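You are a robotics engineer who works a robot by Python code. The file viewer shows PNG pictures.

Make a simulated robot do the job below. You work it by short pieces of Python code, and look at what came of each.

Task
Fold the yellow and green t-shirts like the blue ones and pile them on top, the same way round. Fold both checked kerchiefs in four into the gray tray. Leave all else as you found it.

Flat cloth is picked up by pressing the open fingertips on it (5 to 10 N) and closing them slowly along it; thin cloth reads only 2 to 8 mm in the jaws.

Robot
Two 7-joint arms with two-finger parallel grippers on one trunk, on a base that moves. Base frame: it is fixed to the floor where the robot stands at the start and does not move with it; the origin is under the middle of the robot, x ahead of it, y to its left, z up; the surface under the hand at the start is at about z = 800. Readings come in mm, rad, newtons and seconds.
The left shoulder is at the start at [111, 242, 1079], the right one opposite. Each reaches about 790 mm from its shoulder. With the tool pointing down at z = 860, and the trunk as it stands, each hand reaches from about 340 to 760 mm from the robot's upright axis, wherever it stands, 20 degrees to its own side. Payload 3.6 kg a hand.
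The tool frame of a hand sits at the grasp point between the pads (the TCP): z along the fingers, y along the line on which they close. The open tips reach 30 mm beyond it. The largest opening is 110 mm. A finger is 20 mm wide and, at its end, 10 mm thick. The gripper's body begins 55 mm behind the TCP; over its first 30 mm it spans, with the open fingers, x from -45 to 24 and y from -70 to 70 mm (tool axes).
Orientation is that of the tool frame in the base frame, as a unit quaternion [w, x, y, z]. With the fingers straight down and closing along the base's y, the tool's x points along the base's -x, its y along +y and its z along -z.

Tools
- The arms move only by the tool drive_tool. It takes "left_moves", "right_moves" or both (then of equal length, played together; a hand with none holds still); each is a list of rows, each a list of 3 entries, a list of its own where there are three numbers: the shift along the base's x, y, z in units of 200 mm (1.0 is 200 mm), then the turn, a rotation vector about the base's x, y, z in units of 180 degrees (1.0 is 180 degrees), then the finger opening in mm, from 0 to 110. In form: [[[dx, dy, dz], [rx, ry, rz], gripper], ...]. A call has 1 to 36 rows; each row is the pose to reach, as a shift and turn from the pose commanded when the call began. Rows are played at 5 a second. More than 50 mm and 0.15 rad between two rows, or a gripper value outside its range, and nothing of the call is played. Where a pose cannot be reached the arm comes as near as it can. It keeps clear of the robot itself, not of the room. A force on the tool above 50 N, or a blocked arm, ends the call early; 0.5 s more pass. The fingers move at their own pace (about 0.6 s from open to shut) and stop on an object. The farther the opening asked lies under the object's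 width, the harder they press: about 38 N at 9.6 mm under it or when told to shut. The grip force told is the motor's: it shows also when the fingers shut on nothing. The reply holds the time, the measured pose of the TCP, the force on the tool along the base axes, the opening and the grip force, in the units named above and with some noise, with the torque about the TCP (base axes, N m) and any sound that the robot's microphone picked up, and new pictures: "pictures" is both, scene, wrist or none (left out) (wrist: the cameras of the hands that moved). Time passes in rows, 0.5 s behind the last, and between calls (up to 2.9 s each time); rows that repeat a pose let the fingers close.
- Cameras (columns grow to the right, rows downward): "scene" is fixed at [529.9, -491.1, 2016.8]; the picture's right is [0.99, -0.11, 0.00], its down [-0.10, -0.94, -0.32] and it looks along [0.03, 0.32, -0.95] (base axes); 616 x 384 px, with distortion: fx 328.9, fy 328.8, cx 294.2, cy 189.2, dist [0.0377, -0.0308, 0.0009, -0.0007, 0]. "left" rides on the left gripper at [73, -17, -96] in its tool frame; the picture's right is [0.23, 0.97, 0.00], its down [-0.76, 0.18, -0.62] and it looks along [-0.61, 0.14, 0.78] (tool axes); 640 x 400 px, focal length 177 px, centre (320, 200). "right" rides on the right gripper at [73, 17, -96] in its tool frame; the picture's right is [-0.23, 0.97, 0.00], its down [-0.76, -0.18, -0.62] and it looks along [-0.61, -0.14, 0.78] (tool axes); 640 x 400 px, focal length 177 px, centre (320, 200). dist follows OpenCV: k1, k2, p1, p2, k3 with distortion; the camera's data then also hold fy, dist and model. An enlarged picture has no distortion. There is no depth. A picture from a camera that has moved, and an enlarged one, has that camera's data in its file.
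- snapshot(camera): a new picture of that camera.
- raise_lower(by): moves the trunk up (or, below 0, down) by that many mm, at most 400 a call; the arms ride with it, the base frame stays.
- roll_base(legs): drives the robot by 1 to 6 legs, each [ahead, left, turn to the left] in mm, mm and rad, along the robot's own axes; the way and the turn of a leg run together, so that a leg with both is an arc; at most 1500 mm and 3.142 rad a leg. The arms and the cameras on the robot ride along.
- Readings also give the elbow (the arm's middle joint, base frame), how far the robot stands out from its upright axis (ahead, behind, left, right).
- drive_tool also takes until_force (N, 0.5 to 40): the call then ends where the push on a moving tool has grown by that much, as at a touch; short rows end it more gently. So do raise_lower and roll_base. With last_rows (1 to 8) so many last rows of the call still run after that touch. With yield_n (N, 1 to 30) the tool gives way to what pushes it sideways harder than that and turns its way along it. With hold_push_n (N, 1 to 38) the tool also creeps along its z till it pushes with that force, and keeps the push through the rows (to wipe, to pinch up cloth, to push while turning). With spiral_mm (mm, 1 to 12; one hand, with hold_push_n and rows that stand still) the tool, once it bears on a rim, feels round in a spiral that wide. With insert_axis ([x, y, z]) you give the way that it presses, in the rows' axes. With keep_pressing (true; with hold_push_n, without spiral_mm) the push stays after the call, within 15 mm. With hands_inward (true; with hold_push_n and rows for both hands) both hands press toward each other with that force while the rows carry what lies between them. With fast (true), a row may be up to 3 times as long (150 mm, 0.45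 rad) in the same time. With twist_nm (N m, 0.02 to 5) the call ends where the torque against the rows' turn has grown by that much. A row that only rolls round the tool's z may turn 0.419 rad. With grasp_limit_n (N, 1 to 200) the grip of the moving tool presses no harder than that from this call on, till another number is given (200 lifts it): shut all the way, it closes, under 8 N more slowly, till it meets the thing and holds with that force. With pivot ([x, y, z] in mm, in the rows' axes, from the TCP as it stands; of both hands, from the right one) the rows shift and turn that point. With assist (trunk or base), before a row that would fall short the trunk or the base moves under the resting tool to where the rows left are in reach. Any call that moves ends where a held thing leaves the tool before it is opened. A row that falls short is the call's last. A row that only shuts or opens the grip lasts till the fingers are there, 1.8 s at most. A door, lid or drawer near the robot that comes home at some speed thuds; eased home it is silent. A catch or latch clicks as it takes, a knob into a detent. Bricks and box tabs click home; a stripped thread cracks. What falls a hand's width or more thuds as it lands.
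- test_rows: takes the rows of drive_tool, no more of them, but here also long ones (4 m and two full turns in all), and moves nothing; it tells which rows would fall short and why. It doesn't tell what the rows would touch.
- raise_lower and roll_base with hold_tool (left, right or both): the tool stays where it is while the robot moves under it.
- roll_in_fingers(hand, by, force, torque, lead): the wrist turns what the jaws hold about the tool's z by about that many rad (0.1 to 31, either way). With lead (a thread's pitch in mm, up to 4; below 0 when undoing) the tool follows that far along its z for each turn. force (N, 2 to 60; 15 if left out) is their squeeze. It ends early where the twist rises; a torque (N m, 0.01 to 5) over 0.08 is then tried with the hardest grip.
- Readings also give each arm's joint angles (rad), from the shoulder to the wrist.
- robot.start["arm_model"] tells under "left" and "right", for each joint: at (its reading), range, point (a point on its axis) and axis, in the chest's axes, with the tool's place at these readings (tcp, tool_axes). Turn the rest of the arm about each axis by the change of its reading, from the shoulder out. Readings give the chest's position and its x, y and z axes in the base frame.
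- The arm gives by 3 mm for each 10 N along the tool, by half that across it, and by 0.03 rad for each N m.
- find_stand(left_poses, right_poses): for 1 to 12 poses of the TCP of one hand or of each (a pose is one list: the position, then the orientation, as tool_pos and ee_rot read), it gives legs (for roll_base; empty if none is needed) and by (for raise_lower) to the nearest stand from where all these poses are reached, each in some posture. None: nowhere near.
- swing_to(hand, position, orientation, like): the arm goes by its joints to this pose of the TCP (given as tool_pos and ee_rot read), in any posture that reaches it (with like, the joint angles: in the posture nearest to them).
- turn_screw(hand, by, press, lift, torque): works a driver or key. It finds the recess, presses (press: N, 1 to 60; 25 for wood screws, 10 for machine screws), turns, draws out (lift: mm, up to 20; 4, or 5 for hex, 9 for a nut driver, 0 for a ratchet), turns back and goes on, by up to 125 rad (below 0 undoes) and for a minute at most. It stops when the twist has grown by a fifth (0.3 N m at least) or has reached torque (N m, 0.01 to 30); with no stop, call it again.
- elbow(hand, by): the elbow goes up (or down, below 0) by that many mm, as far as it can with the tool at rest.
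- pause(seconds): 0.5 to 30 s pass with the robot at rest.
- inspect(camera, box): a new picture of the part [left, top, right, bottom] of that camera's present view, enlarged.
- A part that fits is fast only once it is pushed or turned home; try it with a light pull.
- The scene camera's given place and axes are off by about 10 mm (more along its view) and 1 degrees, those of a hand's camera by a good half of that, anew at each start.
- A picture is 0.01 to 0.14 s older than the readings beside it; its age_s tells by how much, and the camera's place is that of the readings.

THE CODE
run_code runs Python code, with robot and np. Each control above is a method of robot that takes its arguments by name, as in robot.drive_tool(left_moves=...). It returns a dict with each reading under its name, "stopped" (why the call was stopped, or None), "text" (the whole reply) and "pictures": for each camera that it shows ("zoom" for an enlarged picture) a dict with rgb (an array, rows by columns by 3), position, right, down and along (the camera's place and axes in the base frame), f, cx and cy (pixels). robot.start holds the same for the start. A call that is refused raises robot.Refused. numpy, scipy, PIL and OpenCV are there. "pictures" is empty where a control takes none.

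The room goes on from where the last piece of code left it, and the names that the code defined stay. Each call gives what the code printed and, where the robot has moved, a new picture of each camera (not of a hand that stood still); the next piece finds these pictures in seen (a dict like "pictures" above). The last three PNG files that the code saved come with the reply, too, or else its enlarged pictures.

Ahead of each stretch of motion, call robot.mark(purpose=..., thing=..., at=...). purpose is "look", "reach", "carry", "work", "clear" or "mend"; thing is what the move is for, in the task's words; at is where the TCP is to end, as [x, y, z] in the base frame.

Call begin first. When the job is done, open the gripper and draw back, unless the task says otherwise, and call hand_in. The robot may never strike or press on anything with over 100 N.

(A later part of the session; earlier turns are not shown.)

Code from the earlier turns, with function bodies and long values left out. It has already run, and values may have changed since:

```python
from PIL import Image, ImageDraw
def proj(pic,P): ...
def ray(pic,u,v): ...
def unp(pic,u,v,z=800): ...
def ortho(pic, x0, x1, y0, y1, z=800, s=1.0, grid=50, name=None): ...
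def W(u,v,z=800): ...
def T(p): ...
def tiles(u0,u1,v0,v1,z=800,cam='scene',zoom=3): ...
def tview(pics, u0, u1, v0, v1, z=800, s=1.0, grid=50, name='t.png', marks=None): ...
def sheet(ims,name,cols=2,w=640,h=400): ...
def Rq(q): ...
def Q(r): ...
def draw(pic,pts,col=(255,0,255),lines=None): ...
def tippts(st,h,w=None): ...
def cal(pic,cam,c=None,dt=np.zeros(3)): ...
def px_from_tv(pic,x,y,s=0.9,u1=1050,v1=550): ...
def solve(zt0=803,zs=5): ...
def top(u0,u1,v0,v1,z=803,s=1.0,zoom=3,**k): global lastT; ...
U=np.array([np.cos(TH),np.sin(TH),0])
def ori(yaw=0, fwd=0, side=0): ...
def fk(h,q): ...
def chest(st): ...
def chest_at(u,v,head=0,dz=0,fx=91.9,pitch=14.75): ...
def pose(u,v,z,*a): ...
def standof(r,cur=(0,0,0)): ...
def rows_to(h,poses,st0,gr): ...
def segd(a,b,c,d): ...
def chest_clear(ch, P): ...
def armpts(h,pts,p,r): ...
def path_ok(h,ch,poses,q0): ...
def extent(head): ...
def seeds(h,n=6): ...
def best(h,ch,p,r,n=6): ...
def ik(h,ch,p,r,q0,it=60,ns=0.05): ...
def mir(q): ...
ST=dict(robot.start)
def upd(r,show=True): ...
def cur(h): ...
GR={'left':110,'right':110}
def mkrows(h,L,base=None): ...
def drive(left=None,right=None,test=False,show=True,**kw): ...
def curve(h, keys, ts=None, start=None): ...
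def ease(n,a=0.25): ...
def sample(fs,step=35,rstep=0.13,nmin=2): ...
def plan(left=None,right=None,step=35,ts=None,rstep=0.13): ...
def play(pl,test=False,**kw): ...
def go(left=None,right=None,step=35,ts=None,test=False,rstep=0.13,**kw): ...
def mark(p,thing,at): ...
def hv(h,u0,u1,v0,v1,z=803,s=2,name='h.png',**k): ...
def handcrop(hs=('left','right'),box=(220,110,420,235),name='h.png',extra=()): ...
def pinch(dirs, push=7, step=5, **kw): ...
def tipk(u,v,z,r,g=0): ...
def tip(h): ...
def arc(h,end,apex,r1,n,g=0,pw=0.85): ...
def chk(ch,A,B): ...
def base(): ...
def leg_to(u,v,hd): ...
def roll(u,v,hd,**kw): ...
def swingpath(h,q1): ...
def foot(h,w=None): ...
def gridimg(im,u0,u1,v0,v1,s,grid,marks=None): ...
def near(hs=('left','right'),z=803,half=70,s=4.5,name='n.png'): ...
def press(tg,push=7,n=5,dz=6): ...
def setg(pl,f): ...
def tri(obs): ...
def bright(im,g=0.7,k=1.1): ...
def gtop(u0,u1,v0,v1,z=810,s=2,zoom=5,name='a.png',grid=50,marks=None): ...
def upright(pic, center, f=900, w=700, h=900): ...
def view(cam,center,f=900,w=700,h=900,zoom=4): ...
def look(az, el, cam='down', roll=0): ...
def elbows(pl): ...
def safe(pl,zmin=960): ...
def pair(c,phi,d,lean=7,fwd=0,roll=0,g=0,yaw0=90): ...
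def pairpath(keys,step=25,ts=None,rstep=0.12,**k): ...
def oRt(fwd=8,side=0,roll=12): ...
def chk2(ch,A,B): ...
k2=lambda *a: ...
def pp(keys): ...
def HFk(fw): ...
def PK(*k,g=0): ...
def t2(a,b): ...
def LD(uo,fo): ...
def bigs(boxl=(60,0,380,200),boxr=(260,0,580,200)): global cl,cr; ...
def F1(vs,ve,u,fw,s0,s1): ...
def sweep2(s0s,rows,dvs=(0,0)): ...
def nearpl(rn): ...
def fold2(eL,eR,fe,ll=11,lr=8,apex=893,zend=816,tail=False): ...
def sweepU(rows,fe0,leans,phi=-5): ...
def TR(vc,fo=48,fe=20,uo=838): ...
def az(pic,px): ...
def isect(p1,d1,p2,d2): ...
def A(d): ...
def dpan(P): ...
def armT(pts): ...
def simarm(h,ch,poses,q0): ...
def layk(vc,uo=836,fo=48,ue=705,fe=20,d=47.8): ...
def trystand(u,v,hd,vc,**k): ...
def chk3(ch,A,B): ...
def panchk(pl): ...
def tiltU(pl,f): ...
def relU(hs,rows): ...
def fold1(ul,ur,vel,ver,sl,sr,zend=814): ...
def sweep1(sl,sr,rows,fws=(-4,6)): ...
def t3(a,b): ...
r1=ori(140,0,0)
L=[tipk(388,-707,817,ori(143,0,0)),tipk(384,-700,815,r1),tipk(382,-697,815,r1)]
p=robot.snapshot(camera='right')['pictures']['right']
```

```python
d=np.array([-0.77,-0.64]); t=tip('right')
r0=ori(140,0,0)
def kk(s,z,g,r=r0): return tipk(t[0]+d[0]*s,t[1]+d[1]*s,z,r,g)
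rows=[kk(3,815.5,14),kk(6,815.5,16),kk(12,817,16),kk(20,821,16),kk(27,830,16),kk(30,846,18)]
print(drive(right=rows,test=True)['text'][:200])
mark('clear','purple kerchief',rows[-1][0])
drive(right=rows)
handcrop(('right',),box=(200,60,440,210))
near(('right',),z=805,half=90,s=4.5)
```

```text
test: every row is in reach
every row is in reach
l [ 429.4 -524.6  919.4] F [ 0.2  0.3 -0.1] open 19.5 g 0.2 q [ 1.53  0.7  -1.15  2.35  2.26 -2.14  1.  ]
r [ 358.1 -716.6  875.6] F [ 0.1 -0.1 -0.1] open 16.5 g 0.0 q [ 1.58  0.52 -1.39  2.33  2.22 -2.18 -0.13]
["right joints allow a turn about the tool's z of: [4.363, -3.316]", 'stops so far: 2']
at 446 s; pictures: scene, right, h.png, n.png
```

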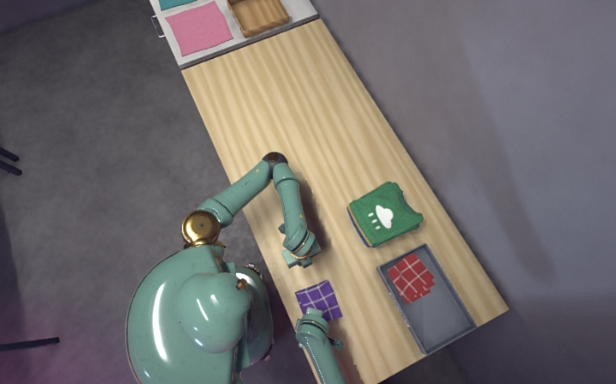

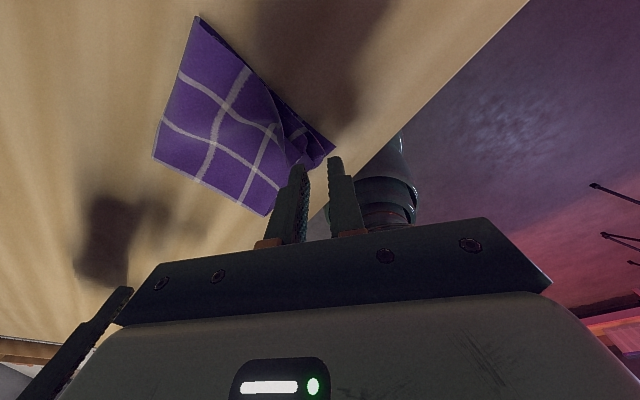

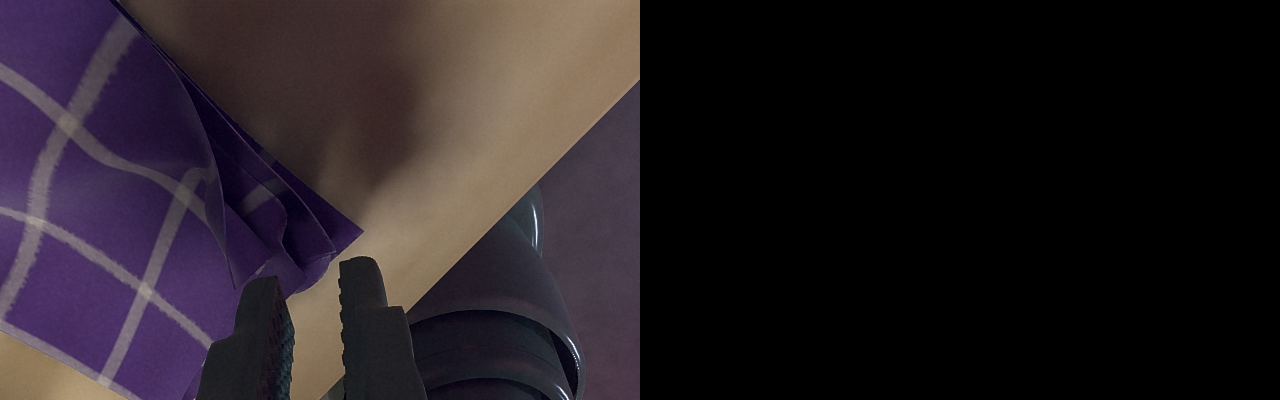

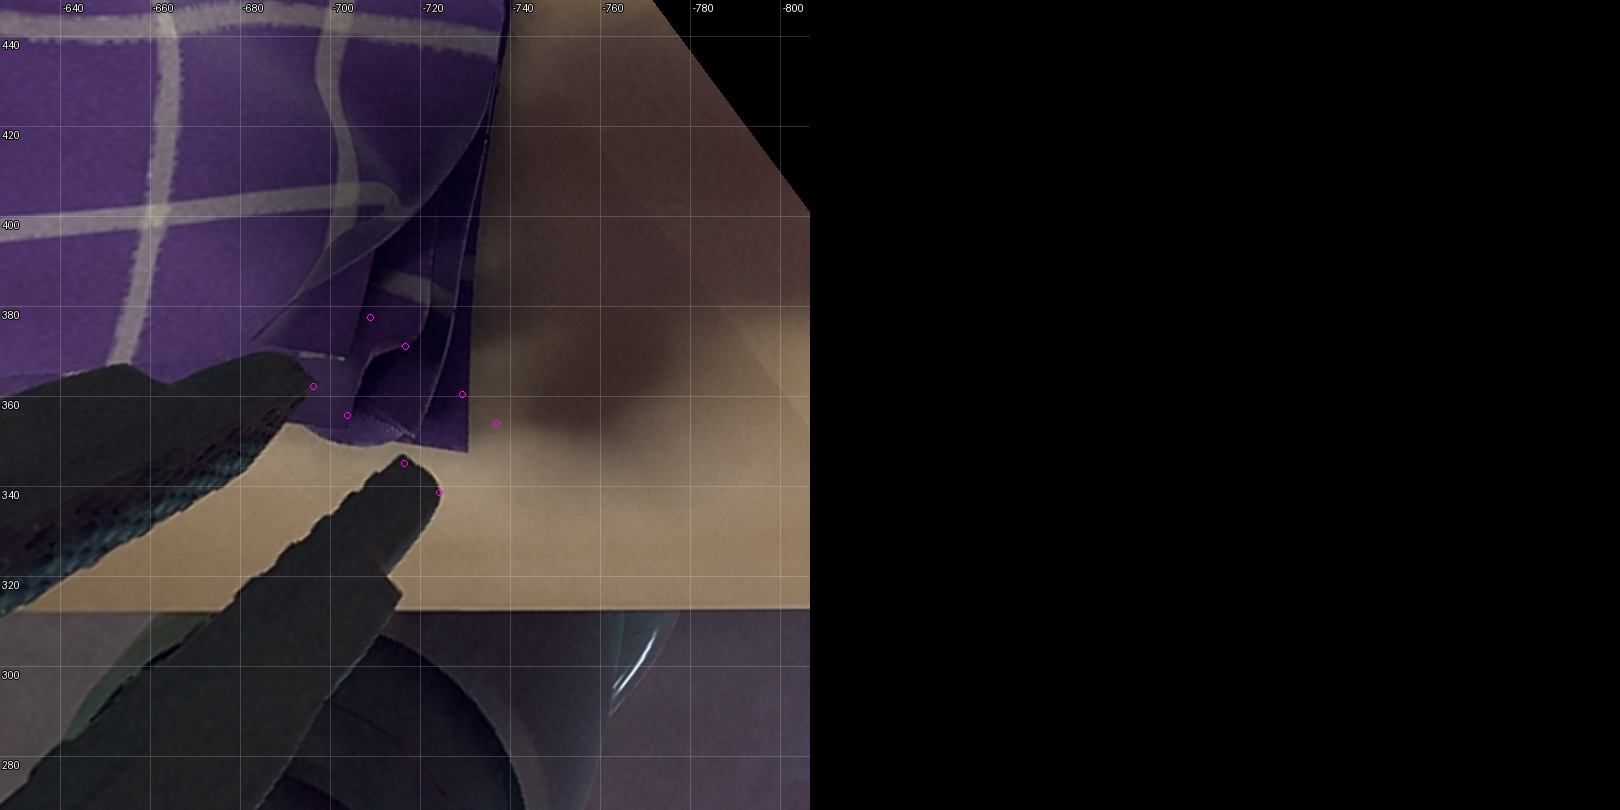

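```python
z=robot.inspect(camera='right',box=[240,80,360,185])['pictures']['zoom']
im=bright(z['rgb'],0.6,1.2); Image.fromarray(im).resize((im.shape[1]*2,im.shape[0]*2),Image.LANCZOS).save('h.png')
z=robot.inspect(camera='left',box=[120,0,520,250])['pictures']['zoom']
im=bright(z['rgb'],0.7,1.1); Image.fromarray(im).resize((im.shape[1]*2,im.shape[0]*2),Image.LANCZOS).save('l.png')
gtop(300,560,-800,-550,z=805,s=3.4,zoom=5,name='a.png',grid=20)
```

```text
at 446 s; pictures: h.png, l.png, a.png
```

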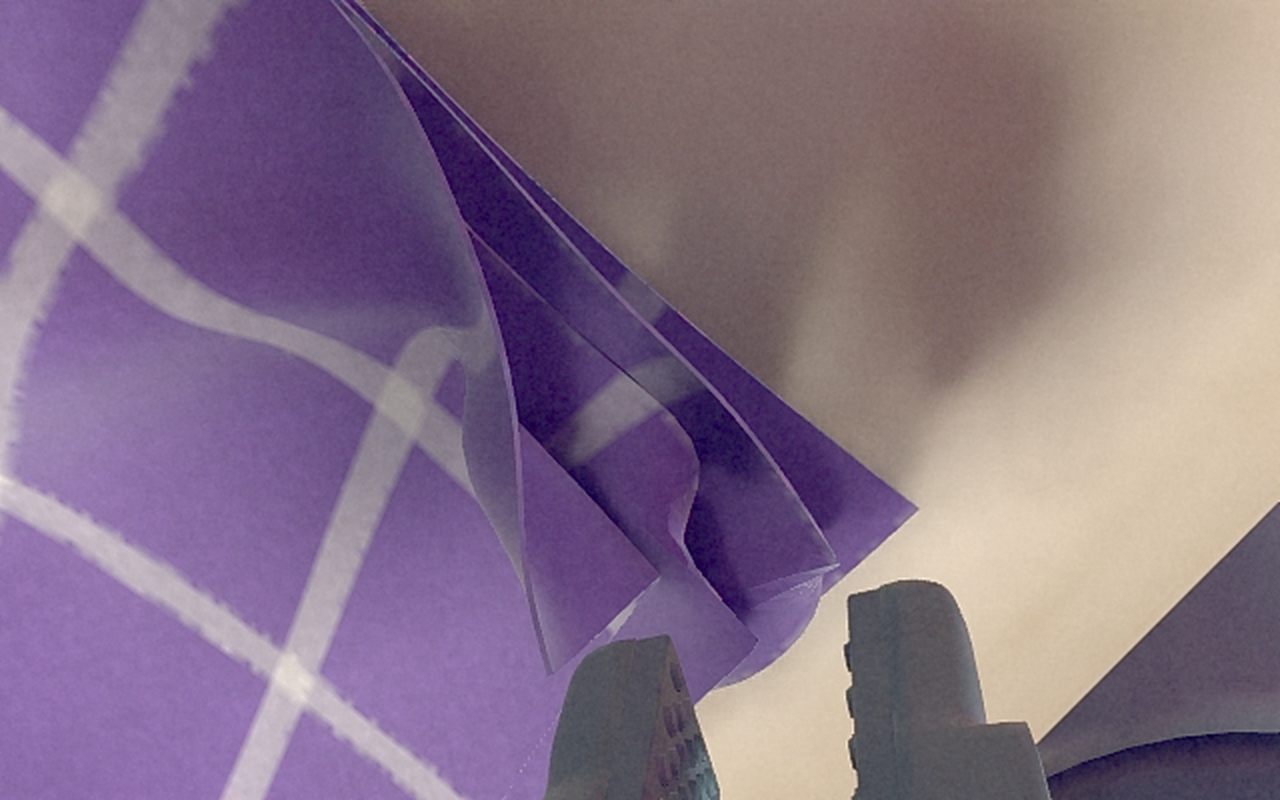

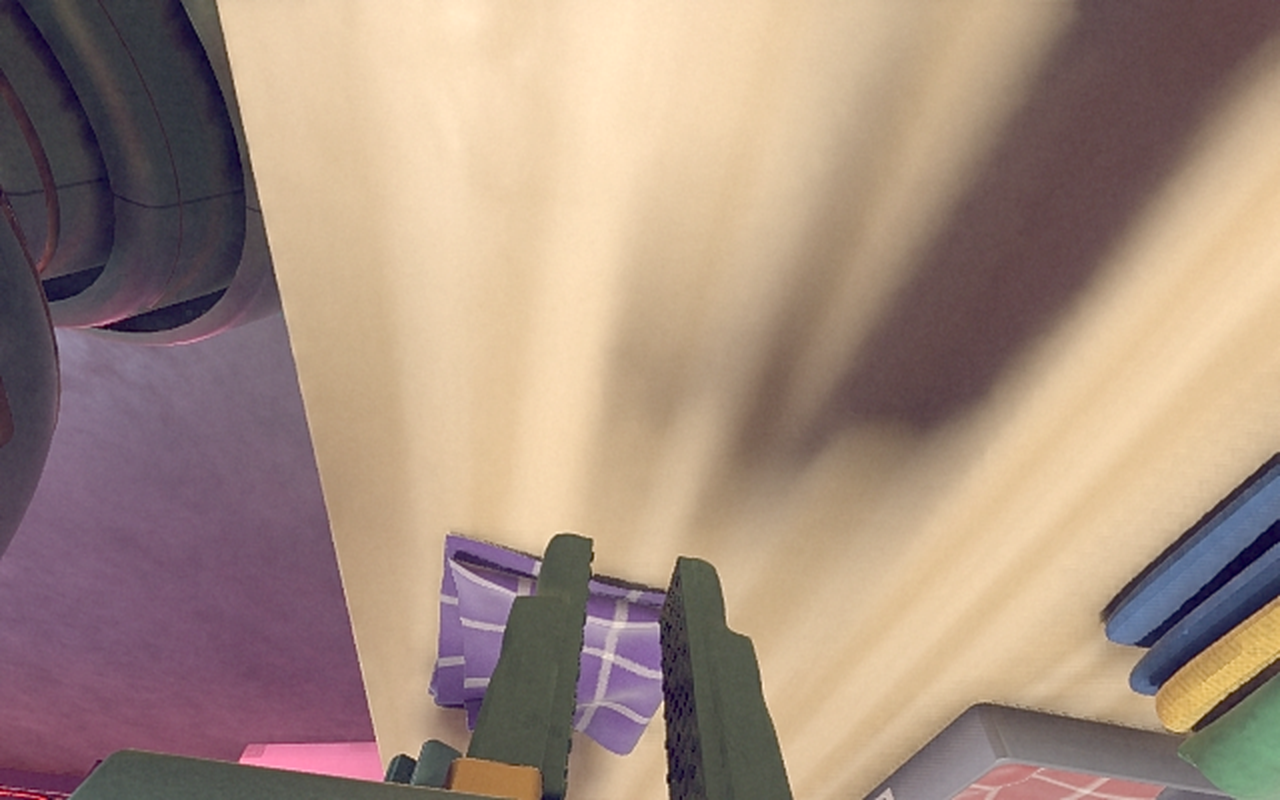

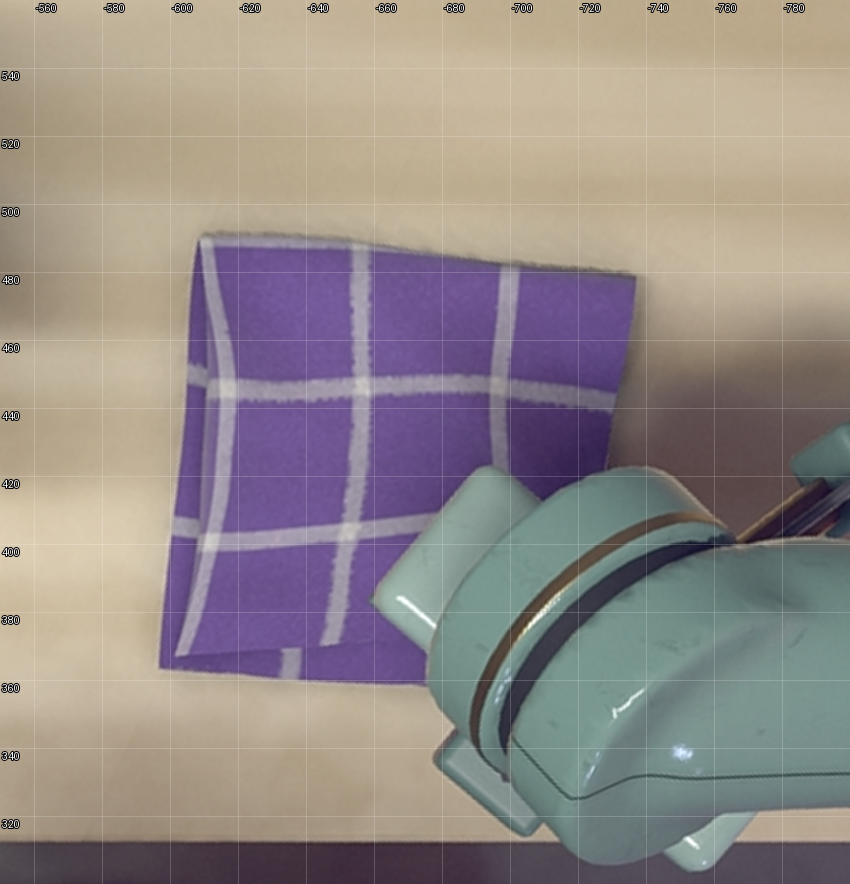

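```python
picA=cal(robot.inspect(camera='right',box=[240,80,360,185])['pictures']['zoom'],'right')
r0=ori(145,0,0)
rows=[tipk(368,-705,852,ori(141,0,0),14),tipk(385,-684,853,ori(143,0,0),12),tipk(396,-668,845,r0,10),tipk(398,-664,832,r0,10)]
mark('mend','purple kerchief',rows[-1][0])
drive(right=rows)
picB=cal(robot.inspect(camera='right',box=[280,80,440,200])['pictures']['zoom'],'right')
im=bright(picB['rgb'],0.6,1.2); Image.fromarray(im).resize((im.shape[1]*2,im.shape[0]*2),Image.LANCZOS).save('h.png')
print(picA['rgb'].shape,picB['rgb'].shape)
```

```text
l [ 429.4 -524.6  919.4] F [0.3 0.1 0.1] open 19.5 g 0.1 q [ 1.53  0.7  -1.15  2.35  2.26 -2.14  1.  ]
r [ 398.7 -663.6  862.1] F [0.  0.  0.1] open 9.5 g 0.1 q [ 1.54  0.31 -1.4   2.09  2.17 -2.22 -0.24]
["right joints allow a turn about the tool's z of: [4.538, -3.142]", 'stops so far: 2']
(400, 640, 3) (400, 640, 3)
at 448 s; pictures: scene, right, h.png
```

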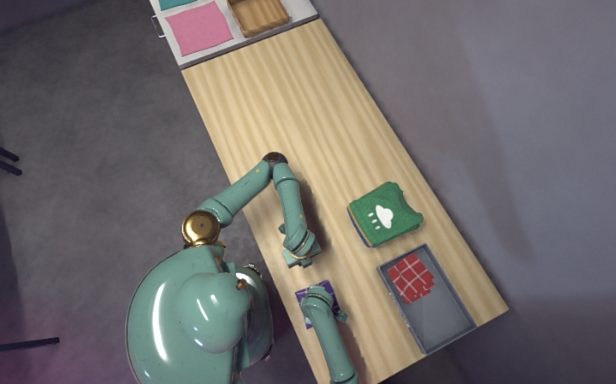

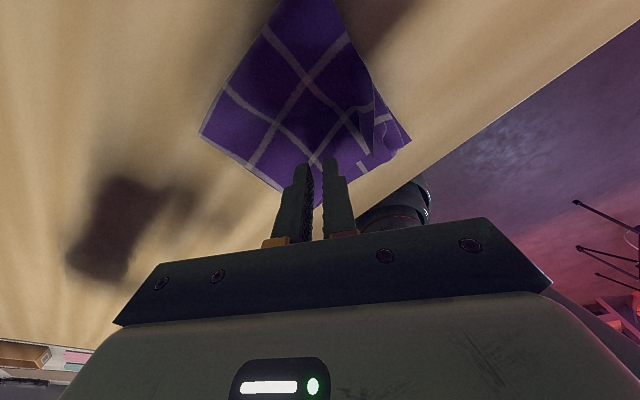

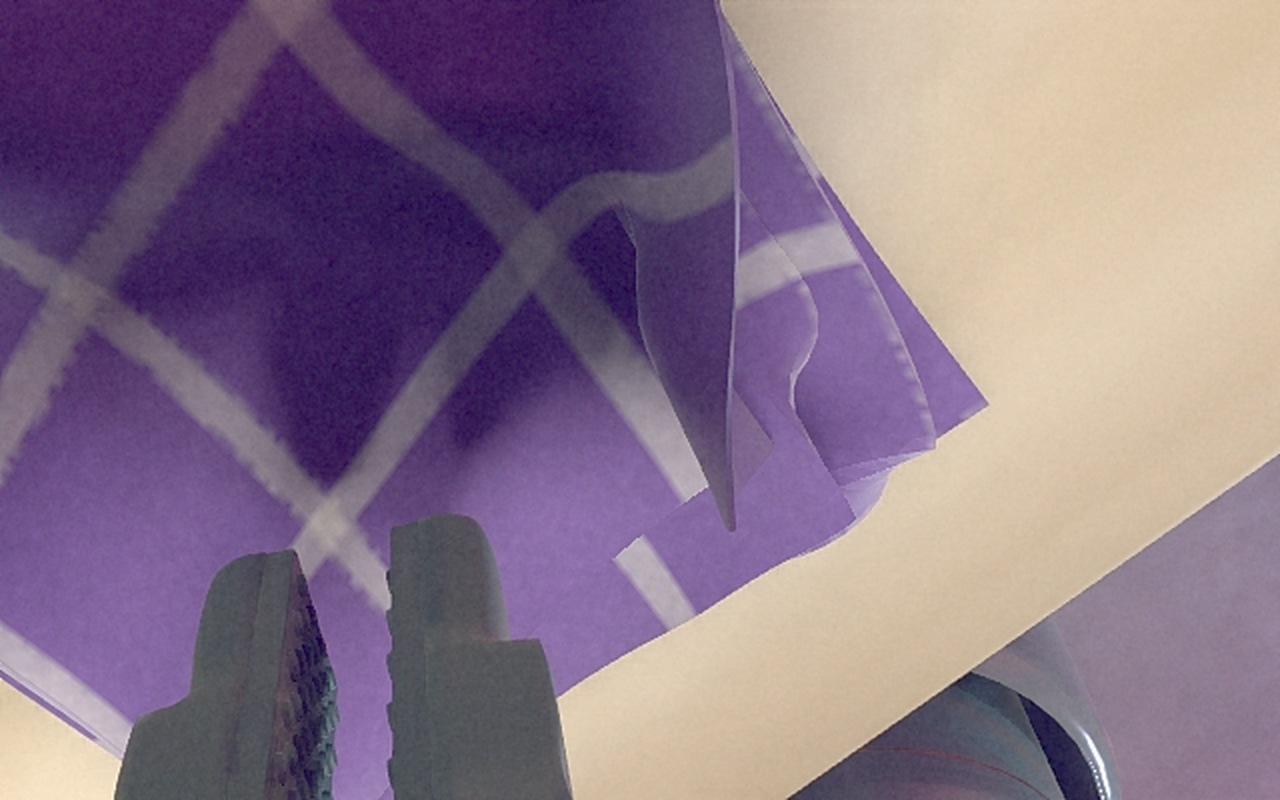

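```python
for n,a,b in [('tip',(550,672),(733,530)),('crease near',(658,577),(772,443)),('bottom corner',(917,509),(988,404)),('third',(836,565),(935,447)),('second',(757,640),(856,518)),('cross',(400,405),(535,248)),('cross2',(292,675),(325,522)),('edge line',(495,345),(737,160))]:
    print(n,tri([(picA,np.array(a)/2),(picB,np.array(b)/2)]))
```

```text
tip (array([ 377.51 , -700.478,  836.342]), [array([0.1, 0.6]), array([ 0. , -0.6])])
crease near (array([ 370.189, -707.213,  813.83 ]), [array([-0.1, -0.8]), array([-0. ,  0.8])])
bottom corner (array([ 345.657, -728.518,  799.052]), [array([0. , 0.2]), array([ 0. , -0.2])])
third (array([ 352.798, -720.32 ,  810.54 ]), [array([-0.1, -0.6]), array([-0. ,  0.6])])
second (array([ 356.238, -708.75 ,  816.928]), [array([0. , 0.3]), array([ 0. , -0.3])])
cross (array([ 405.225, -702.029,  802.401]), [array([-0.2, -0.8]), array([0. , 0.9])])
cross2 (array([ 400.425, -657.123,  799.469]), [array([0.1, 0.4]), array([-0. , -0.4])])
edge line (array([ 400.099, -722.626,  821.067]), [array([-1.9, -6.1]), array([0.1, 6.7])])
at 448 s; pictures: none, as the robot has not moved
```

```python
r0=ori(147,0,0)
P=[(397,-664,820),(394,-668,812),(391,-678,810.5),(387,-690,810.5),(383,-702,810.5),(379,-714,810.5),(376,-725,810),(373,-736,810),(371,-746,814),(374,-750,828)]
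rows=[tipk(*p,r0,10) for p in P]+[tipk(388,-742,845,ori(141,0,0),16),tipk(405,-730,852,ori(134,0,0),22)]
mark('mend','purple kerchief',rows[-1][0])
drive(right=rows)
handcrop(('right',),box=(200,60,440,210))
near(('right',),z=805,half=90,s=4.5)
```

```text
l [ 429.3 -524.9  919.5] F [ 0.1 -0.   0. ] open 19.5 g 0.0 q [ 1.54  0.7  -1.15  2.35  2.26 -2.14  1.  ]
r [ 405.5 -730.1  882.6] F [ 0.1 -0.  -0.1] open 22.5 g 0.0 q [ 1.6   0.52 -1.36  2.15  2.24 -2.2  -0.2 ]
["right joints allow a turn about the tool's z of: [4.189, -3.142]", 'stops so far: 2']
at 451 s; pictures: scene, right, h.png, n.png
```

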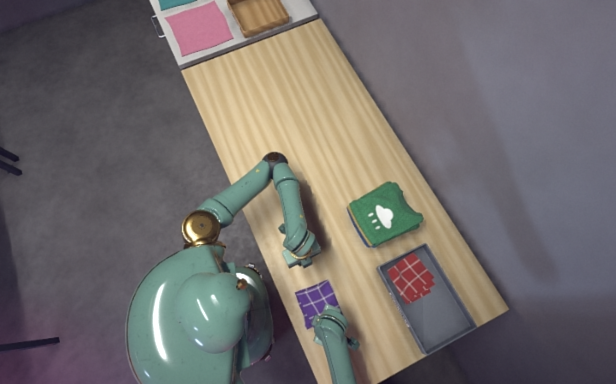

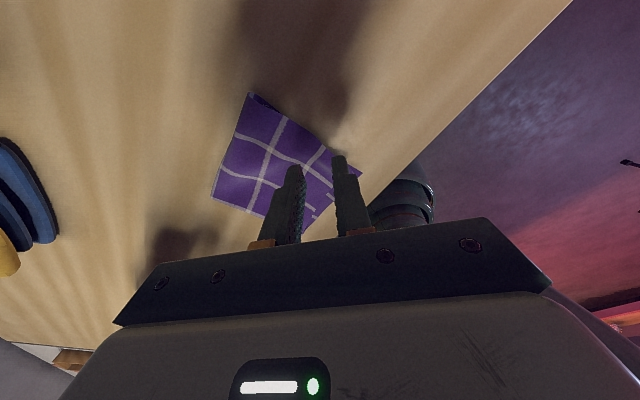

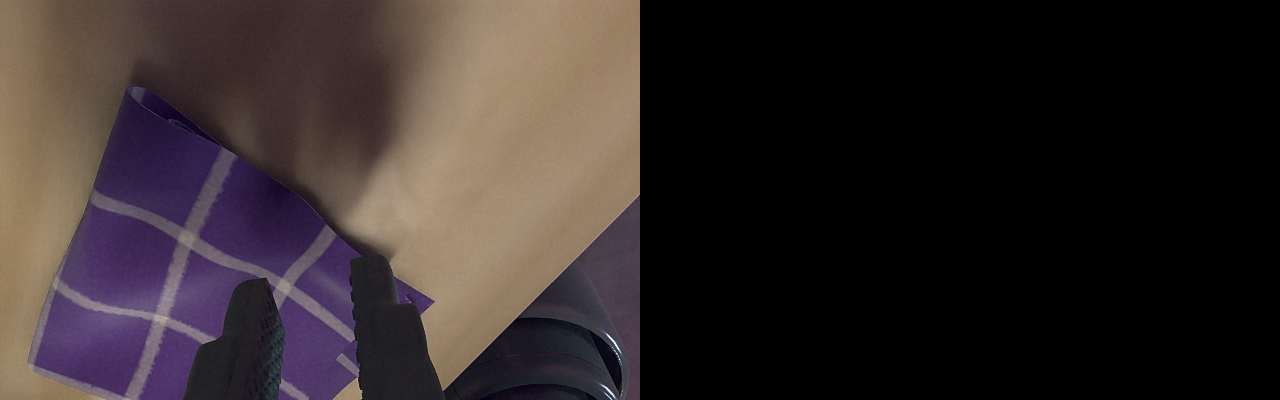

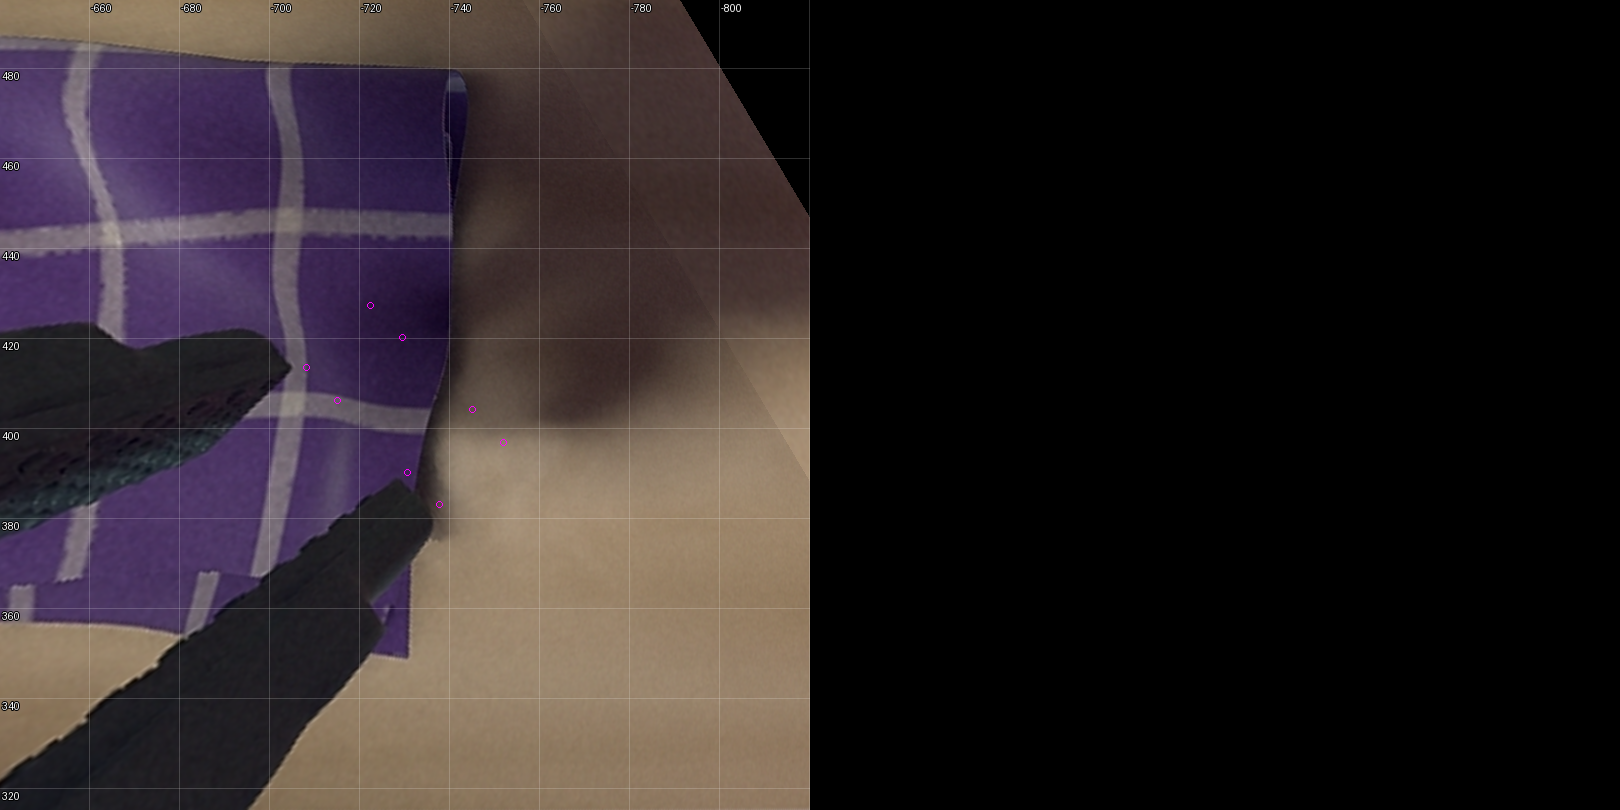

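```python
rP=ori(86.5,0,0)
pl=plan(right=[tipk(450,-700,848,ori(108,0,0),29),tipk(473,-680,832,ori(90,0,0),33),tipk(474,-679,820,rP,33)])
print(len(pl['right']),safe(pl,915),panchk(pl))
mark('reach','purple kerchief',pl['right'][-1][0])
play(pl)
handcrop(('right',),box=(200,60,440,210))
near(('right',),z=805,half=70,s=5)
```

```text
test: every row is in reach
right lowest elbow [ 325. -997. 1023.] end q [ 1.64  0.31 -1.48  1.81  2.07 -2.01  0.41]
panel 155
8 True True
l [ 429.3 -524.6  919.6] F [0.2 0.3 0. ] open 19.5 g 0.1 q [ 1.54  0.7  -1.15  2.35  2.26 -2.14  1.  ]
r [ 473.6 -679.6  849.4] F [-0.1 -0.3  0.1] open 31.5 g 0.1 q [ 1.62  0.31 -1.47  1.81  2.07 -2.03  0.43]
["right joints allow a turn about the tool's z of: [3.491, -3.84]", 'stops so far: 2']
at 453 s; pictures: scene, right, h.png, n.png
```

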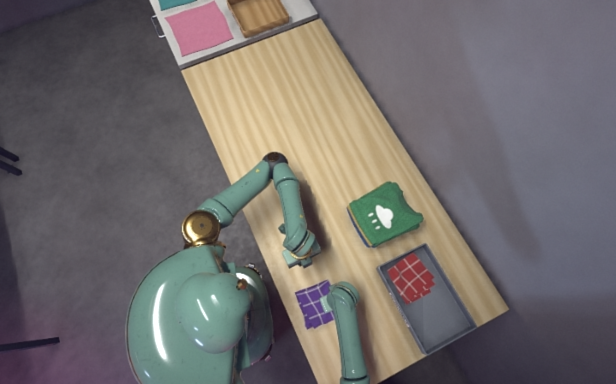

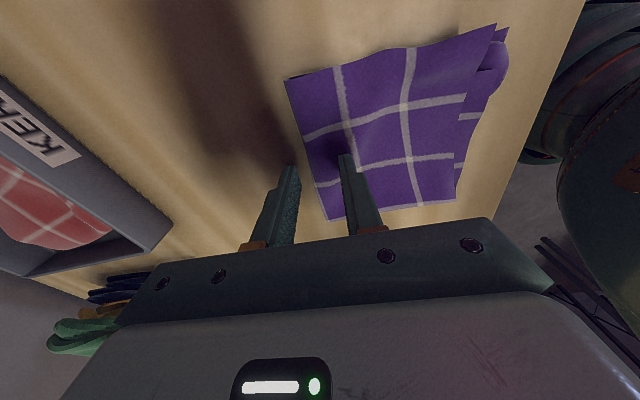

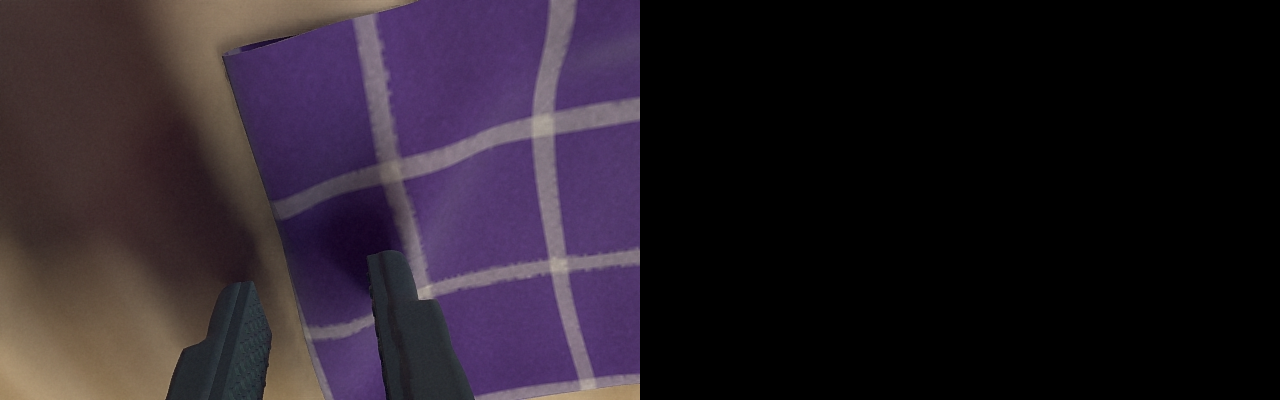

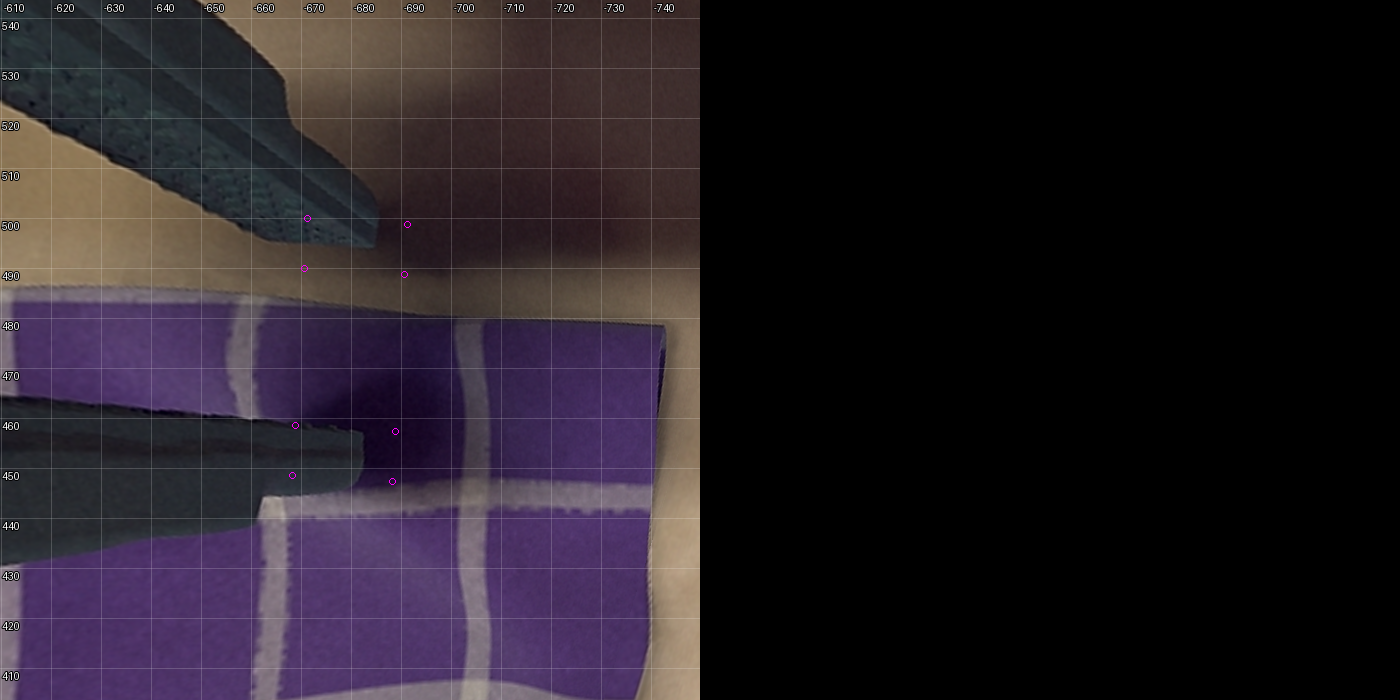

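```python
mark('reach','purple kerchief',W(472,-679,834))
press({'right':(472,-679,803,rP)},push=7,n=5,dz=4)
print(tip('right'))
handcrop(('right',),box=(240,100,400,200))
gtop(300,560,-800,-550,z=805,s=3.4,zoom=5,name='a.png',grid=20)
```

```text
l [ 429.2 -524.8  919.5] F [0.2 0.  0. ] open 19.5 g 0.0 q [ 1.54  0.7  -1.15  2.35  2.26 -2.14  1.  ]
r [ 471.7 -678.7  831. ] F [ 0.  -2.   7.4] open 31.5 g 0.0 q [ 1.58  0.31 -1.48  1.81  2.01 -2.01  0.42]
["right joints allow a turn about the tool's z of: [3.316, -3.84]", 'stops so far: 2']
[ 471.761 -678.781  801.   ]
at 454 s; pictures: scene, right, h.png, a.png
```

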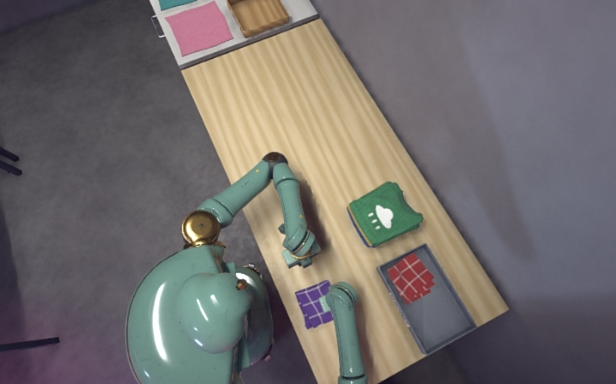

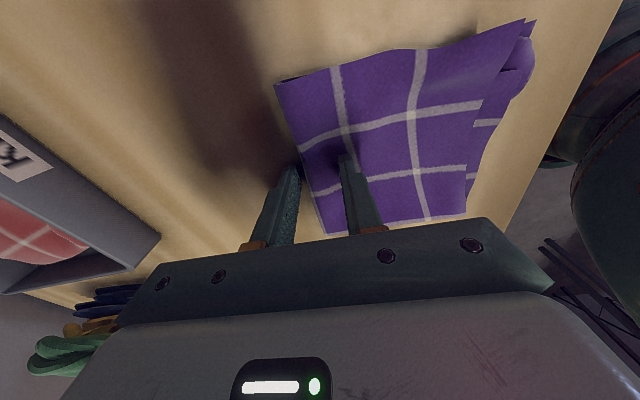

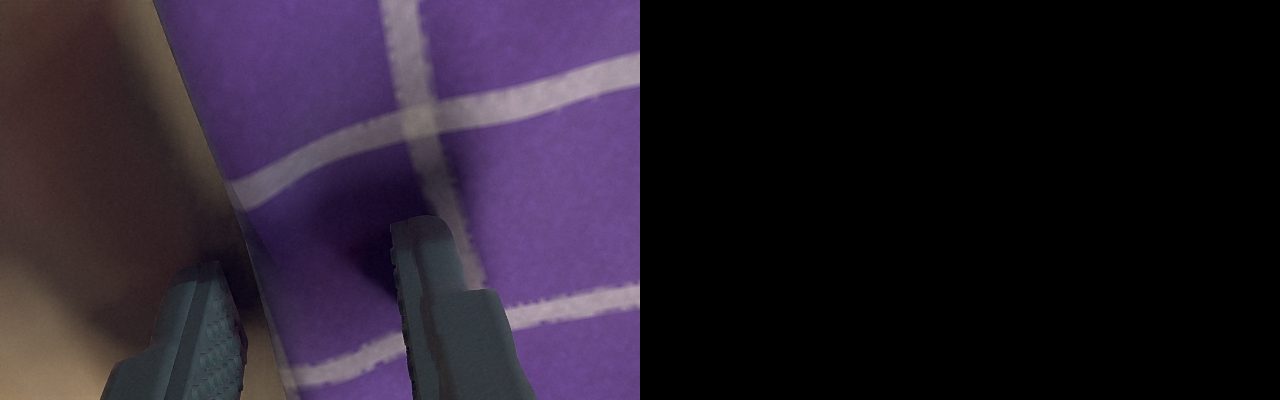

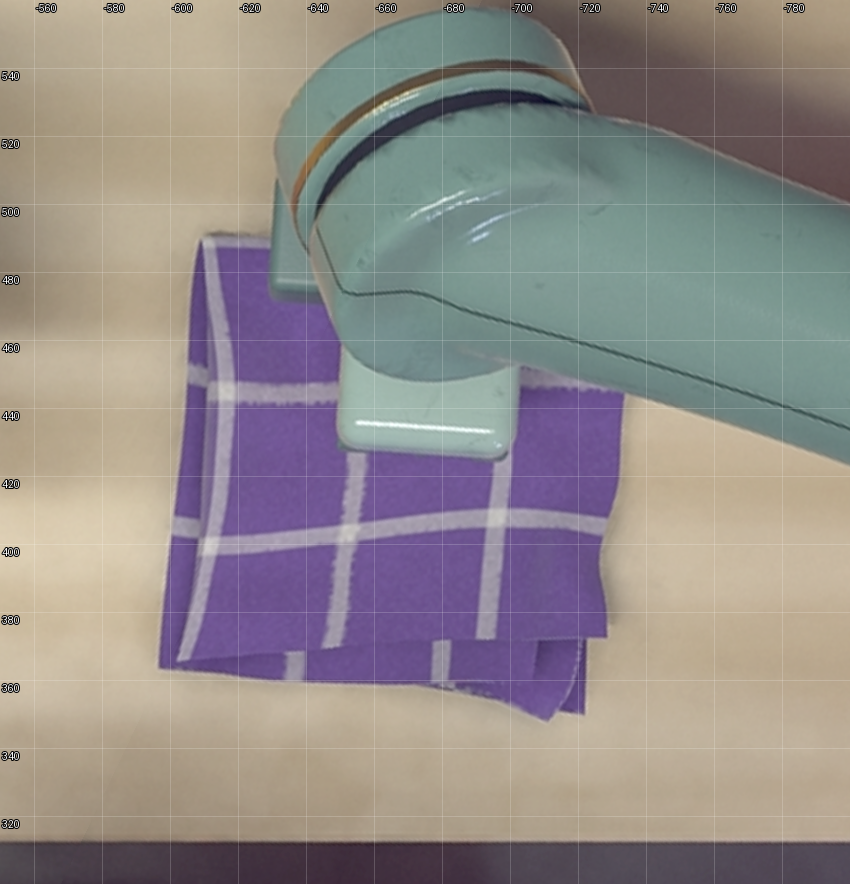

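```python
print({k:v for k,v in ST.items() if 'right' in k and ('torque' in k or 'force' in k)})
y=rP.apply([0,1,0]); y=y*np.sign(y@U)
mark('reach','purple kerchief',W(458,-678,832))
pinch({'right':-y},push=7,step=4)
print(tip('right'))
handcrop(('right',),box=(240,100,400,200))
gtop(300,560,-800,-550,z=805,s=3.4,zoom=5,name='a.png',grid=20)
```

```text
{'right_ft_force': [0.7, -1.9, 7.4], 'right_grip_force': 0.0, 'right_mean force': [0.11, -1.05, 6.15]}
l [ 429.5 -524.7  919.5] F [0.4 0.4 0. ] open 19.5 g 0.1 q [ 1.54  0.7  -1.15  2.35  2.26 -2.14  1.  ]
r [ 458.3 -677.1  831.1] F [ 1.9 -0.9  6.9] open 2.0 g 18.2 q [ 1.59  0.32 -1.5   1.87  2.   -2.    0.46]
["right joints allow a turn about the tool's z of: [3.316, -3.84]", 'stops so far: 2']
[ 458.533 -677.116  801.101]
at 456 s; pictures: scene, right, h.png, a.png
```

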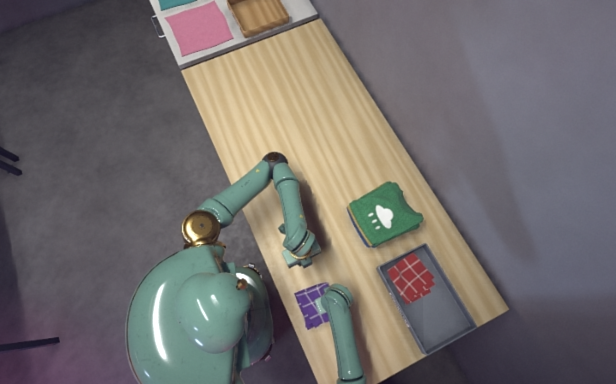

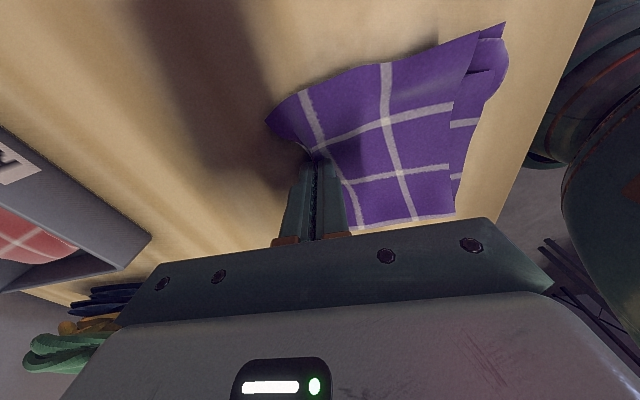

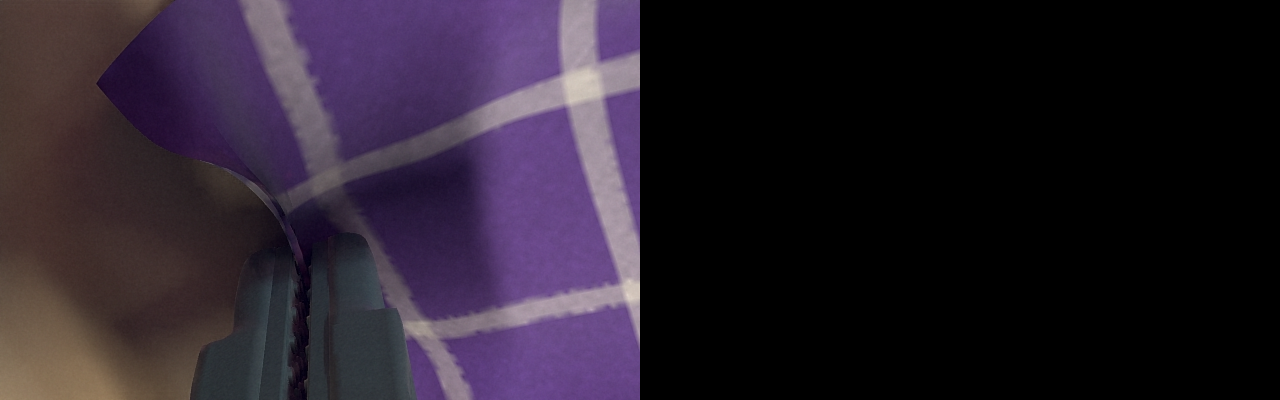

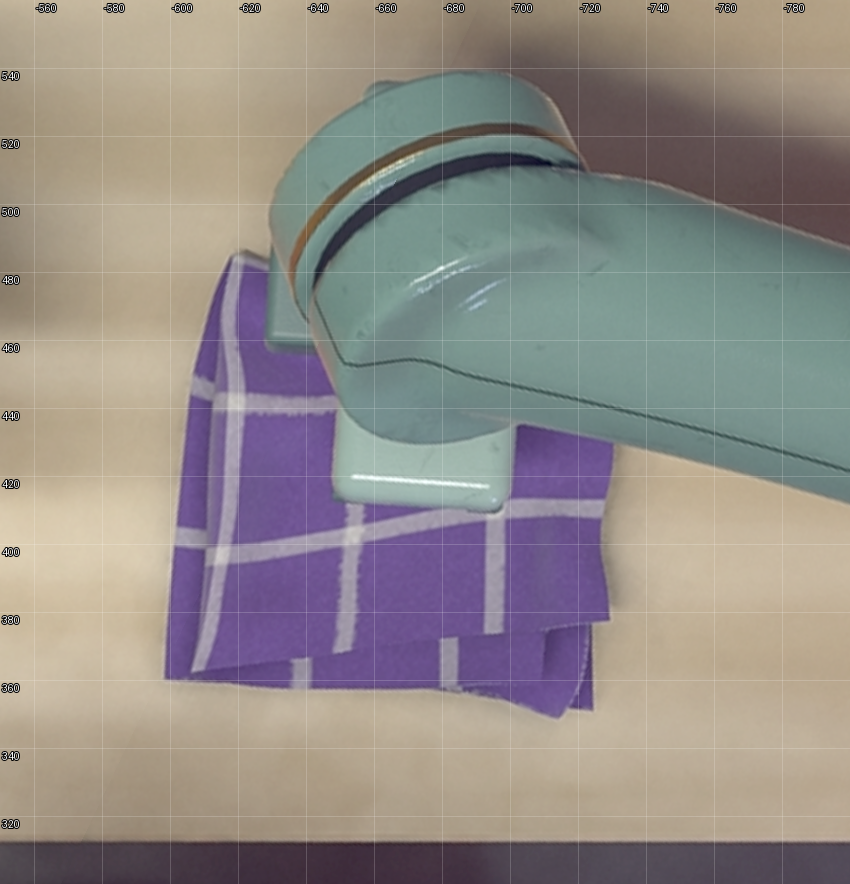

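```python
pl=plan(right=[tipk(458,-678,830,rP,0),tipk(462,-682,880,ori(87,2,0),0),tipk(490,-700,935,ori(89,7,0),0)],step=22)
print(len(pl['right']),safe(pl,915),panchk(pl))
mark('carry','purple kerchief',pl['right'][-1][0])
play(pl)
z=robot.inspect(camera='right',box=[220,60,440,240])['pictures']['zoom']; a=bright(z['rgb'],0.6,1.2)
z=robot.inspect(camera='left',box=[200,100,460,300])['pictures']['zoom']; b=bright(z['rgb'],0.6,1.2)
sheet([a,b],'h.png')
gtop(300,600,-820,-550,z=850,s=3,zoom=5,name='a.png',grid=20)
```

```text
test: every row is in reach
right lowest elbow [ 354. -948. 1017.] end q [ 1.88  0.37 -1.39  1.86  2.28 -2.12  0.43]
panel 154
8 True True
l [ 429.7 -524.8  919.5] F [ 0.2 -0.1 -0.2] open 19.5 g 0.1 q [ 1.54  0.7  -1.15  2.35  2.26 -2.14  1.  ]
r [ 485.3 -700.8  962.6] F [-0.  -0.3  0. ] open 2.0 g 18.8 q [ 1.88  0.37 -1.4   1.87  2.29 -2.12  0.43]
["right joints allow a turn about the tool's z of: [3.665, -3.84]", 'stops so far: 2']
at 459 s; pictures: scene, right, h.png, a.png
```

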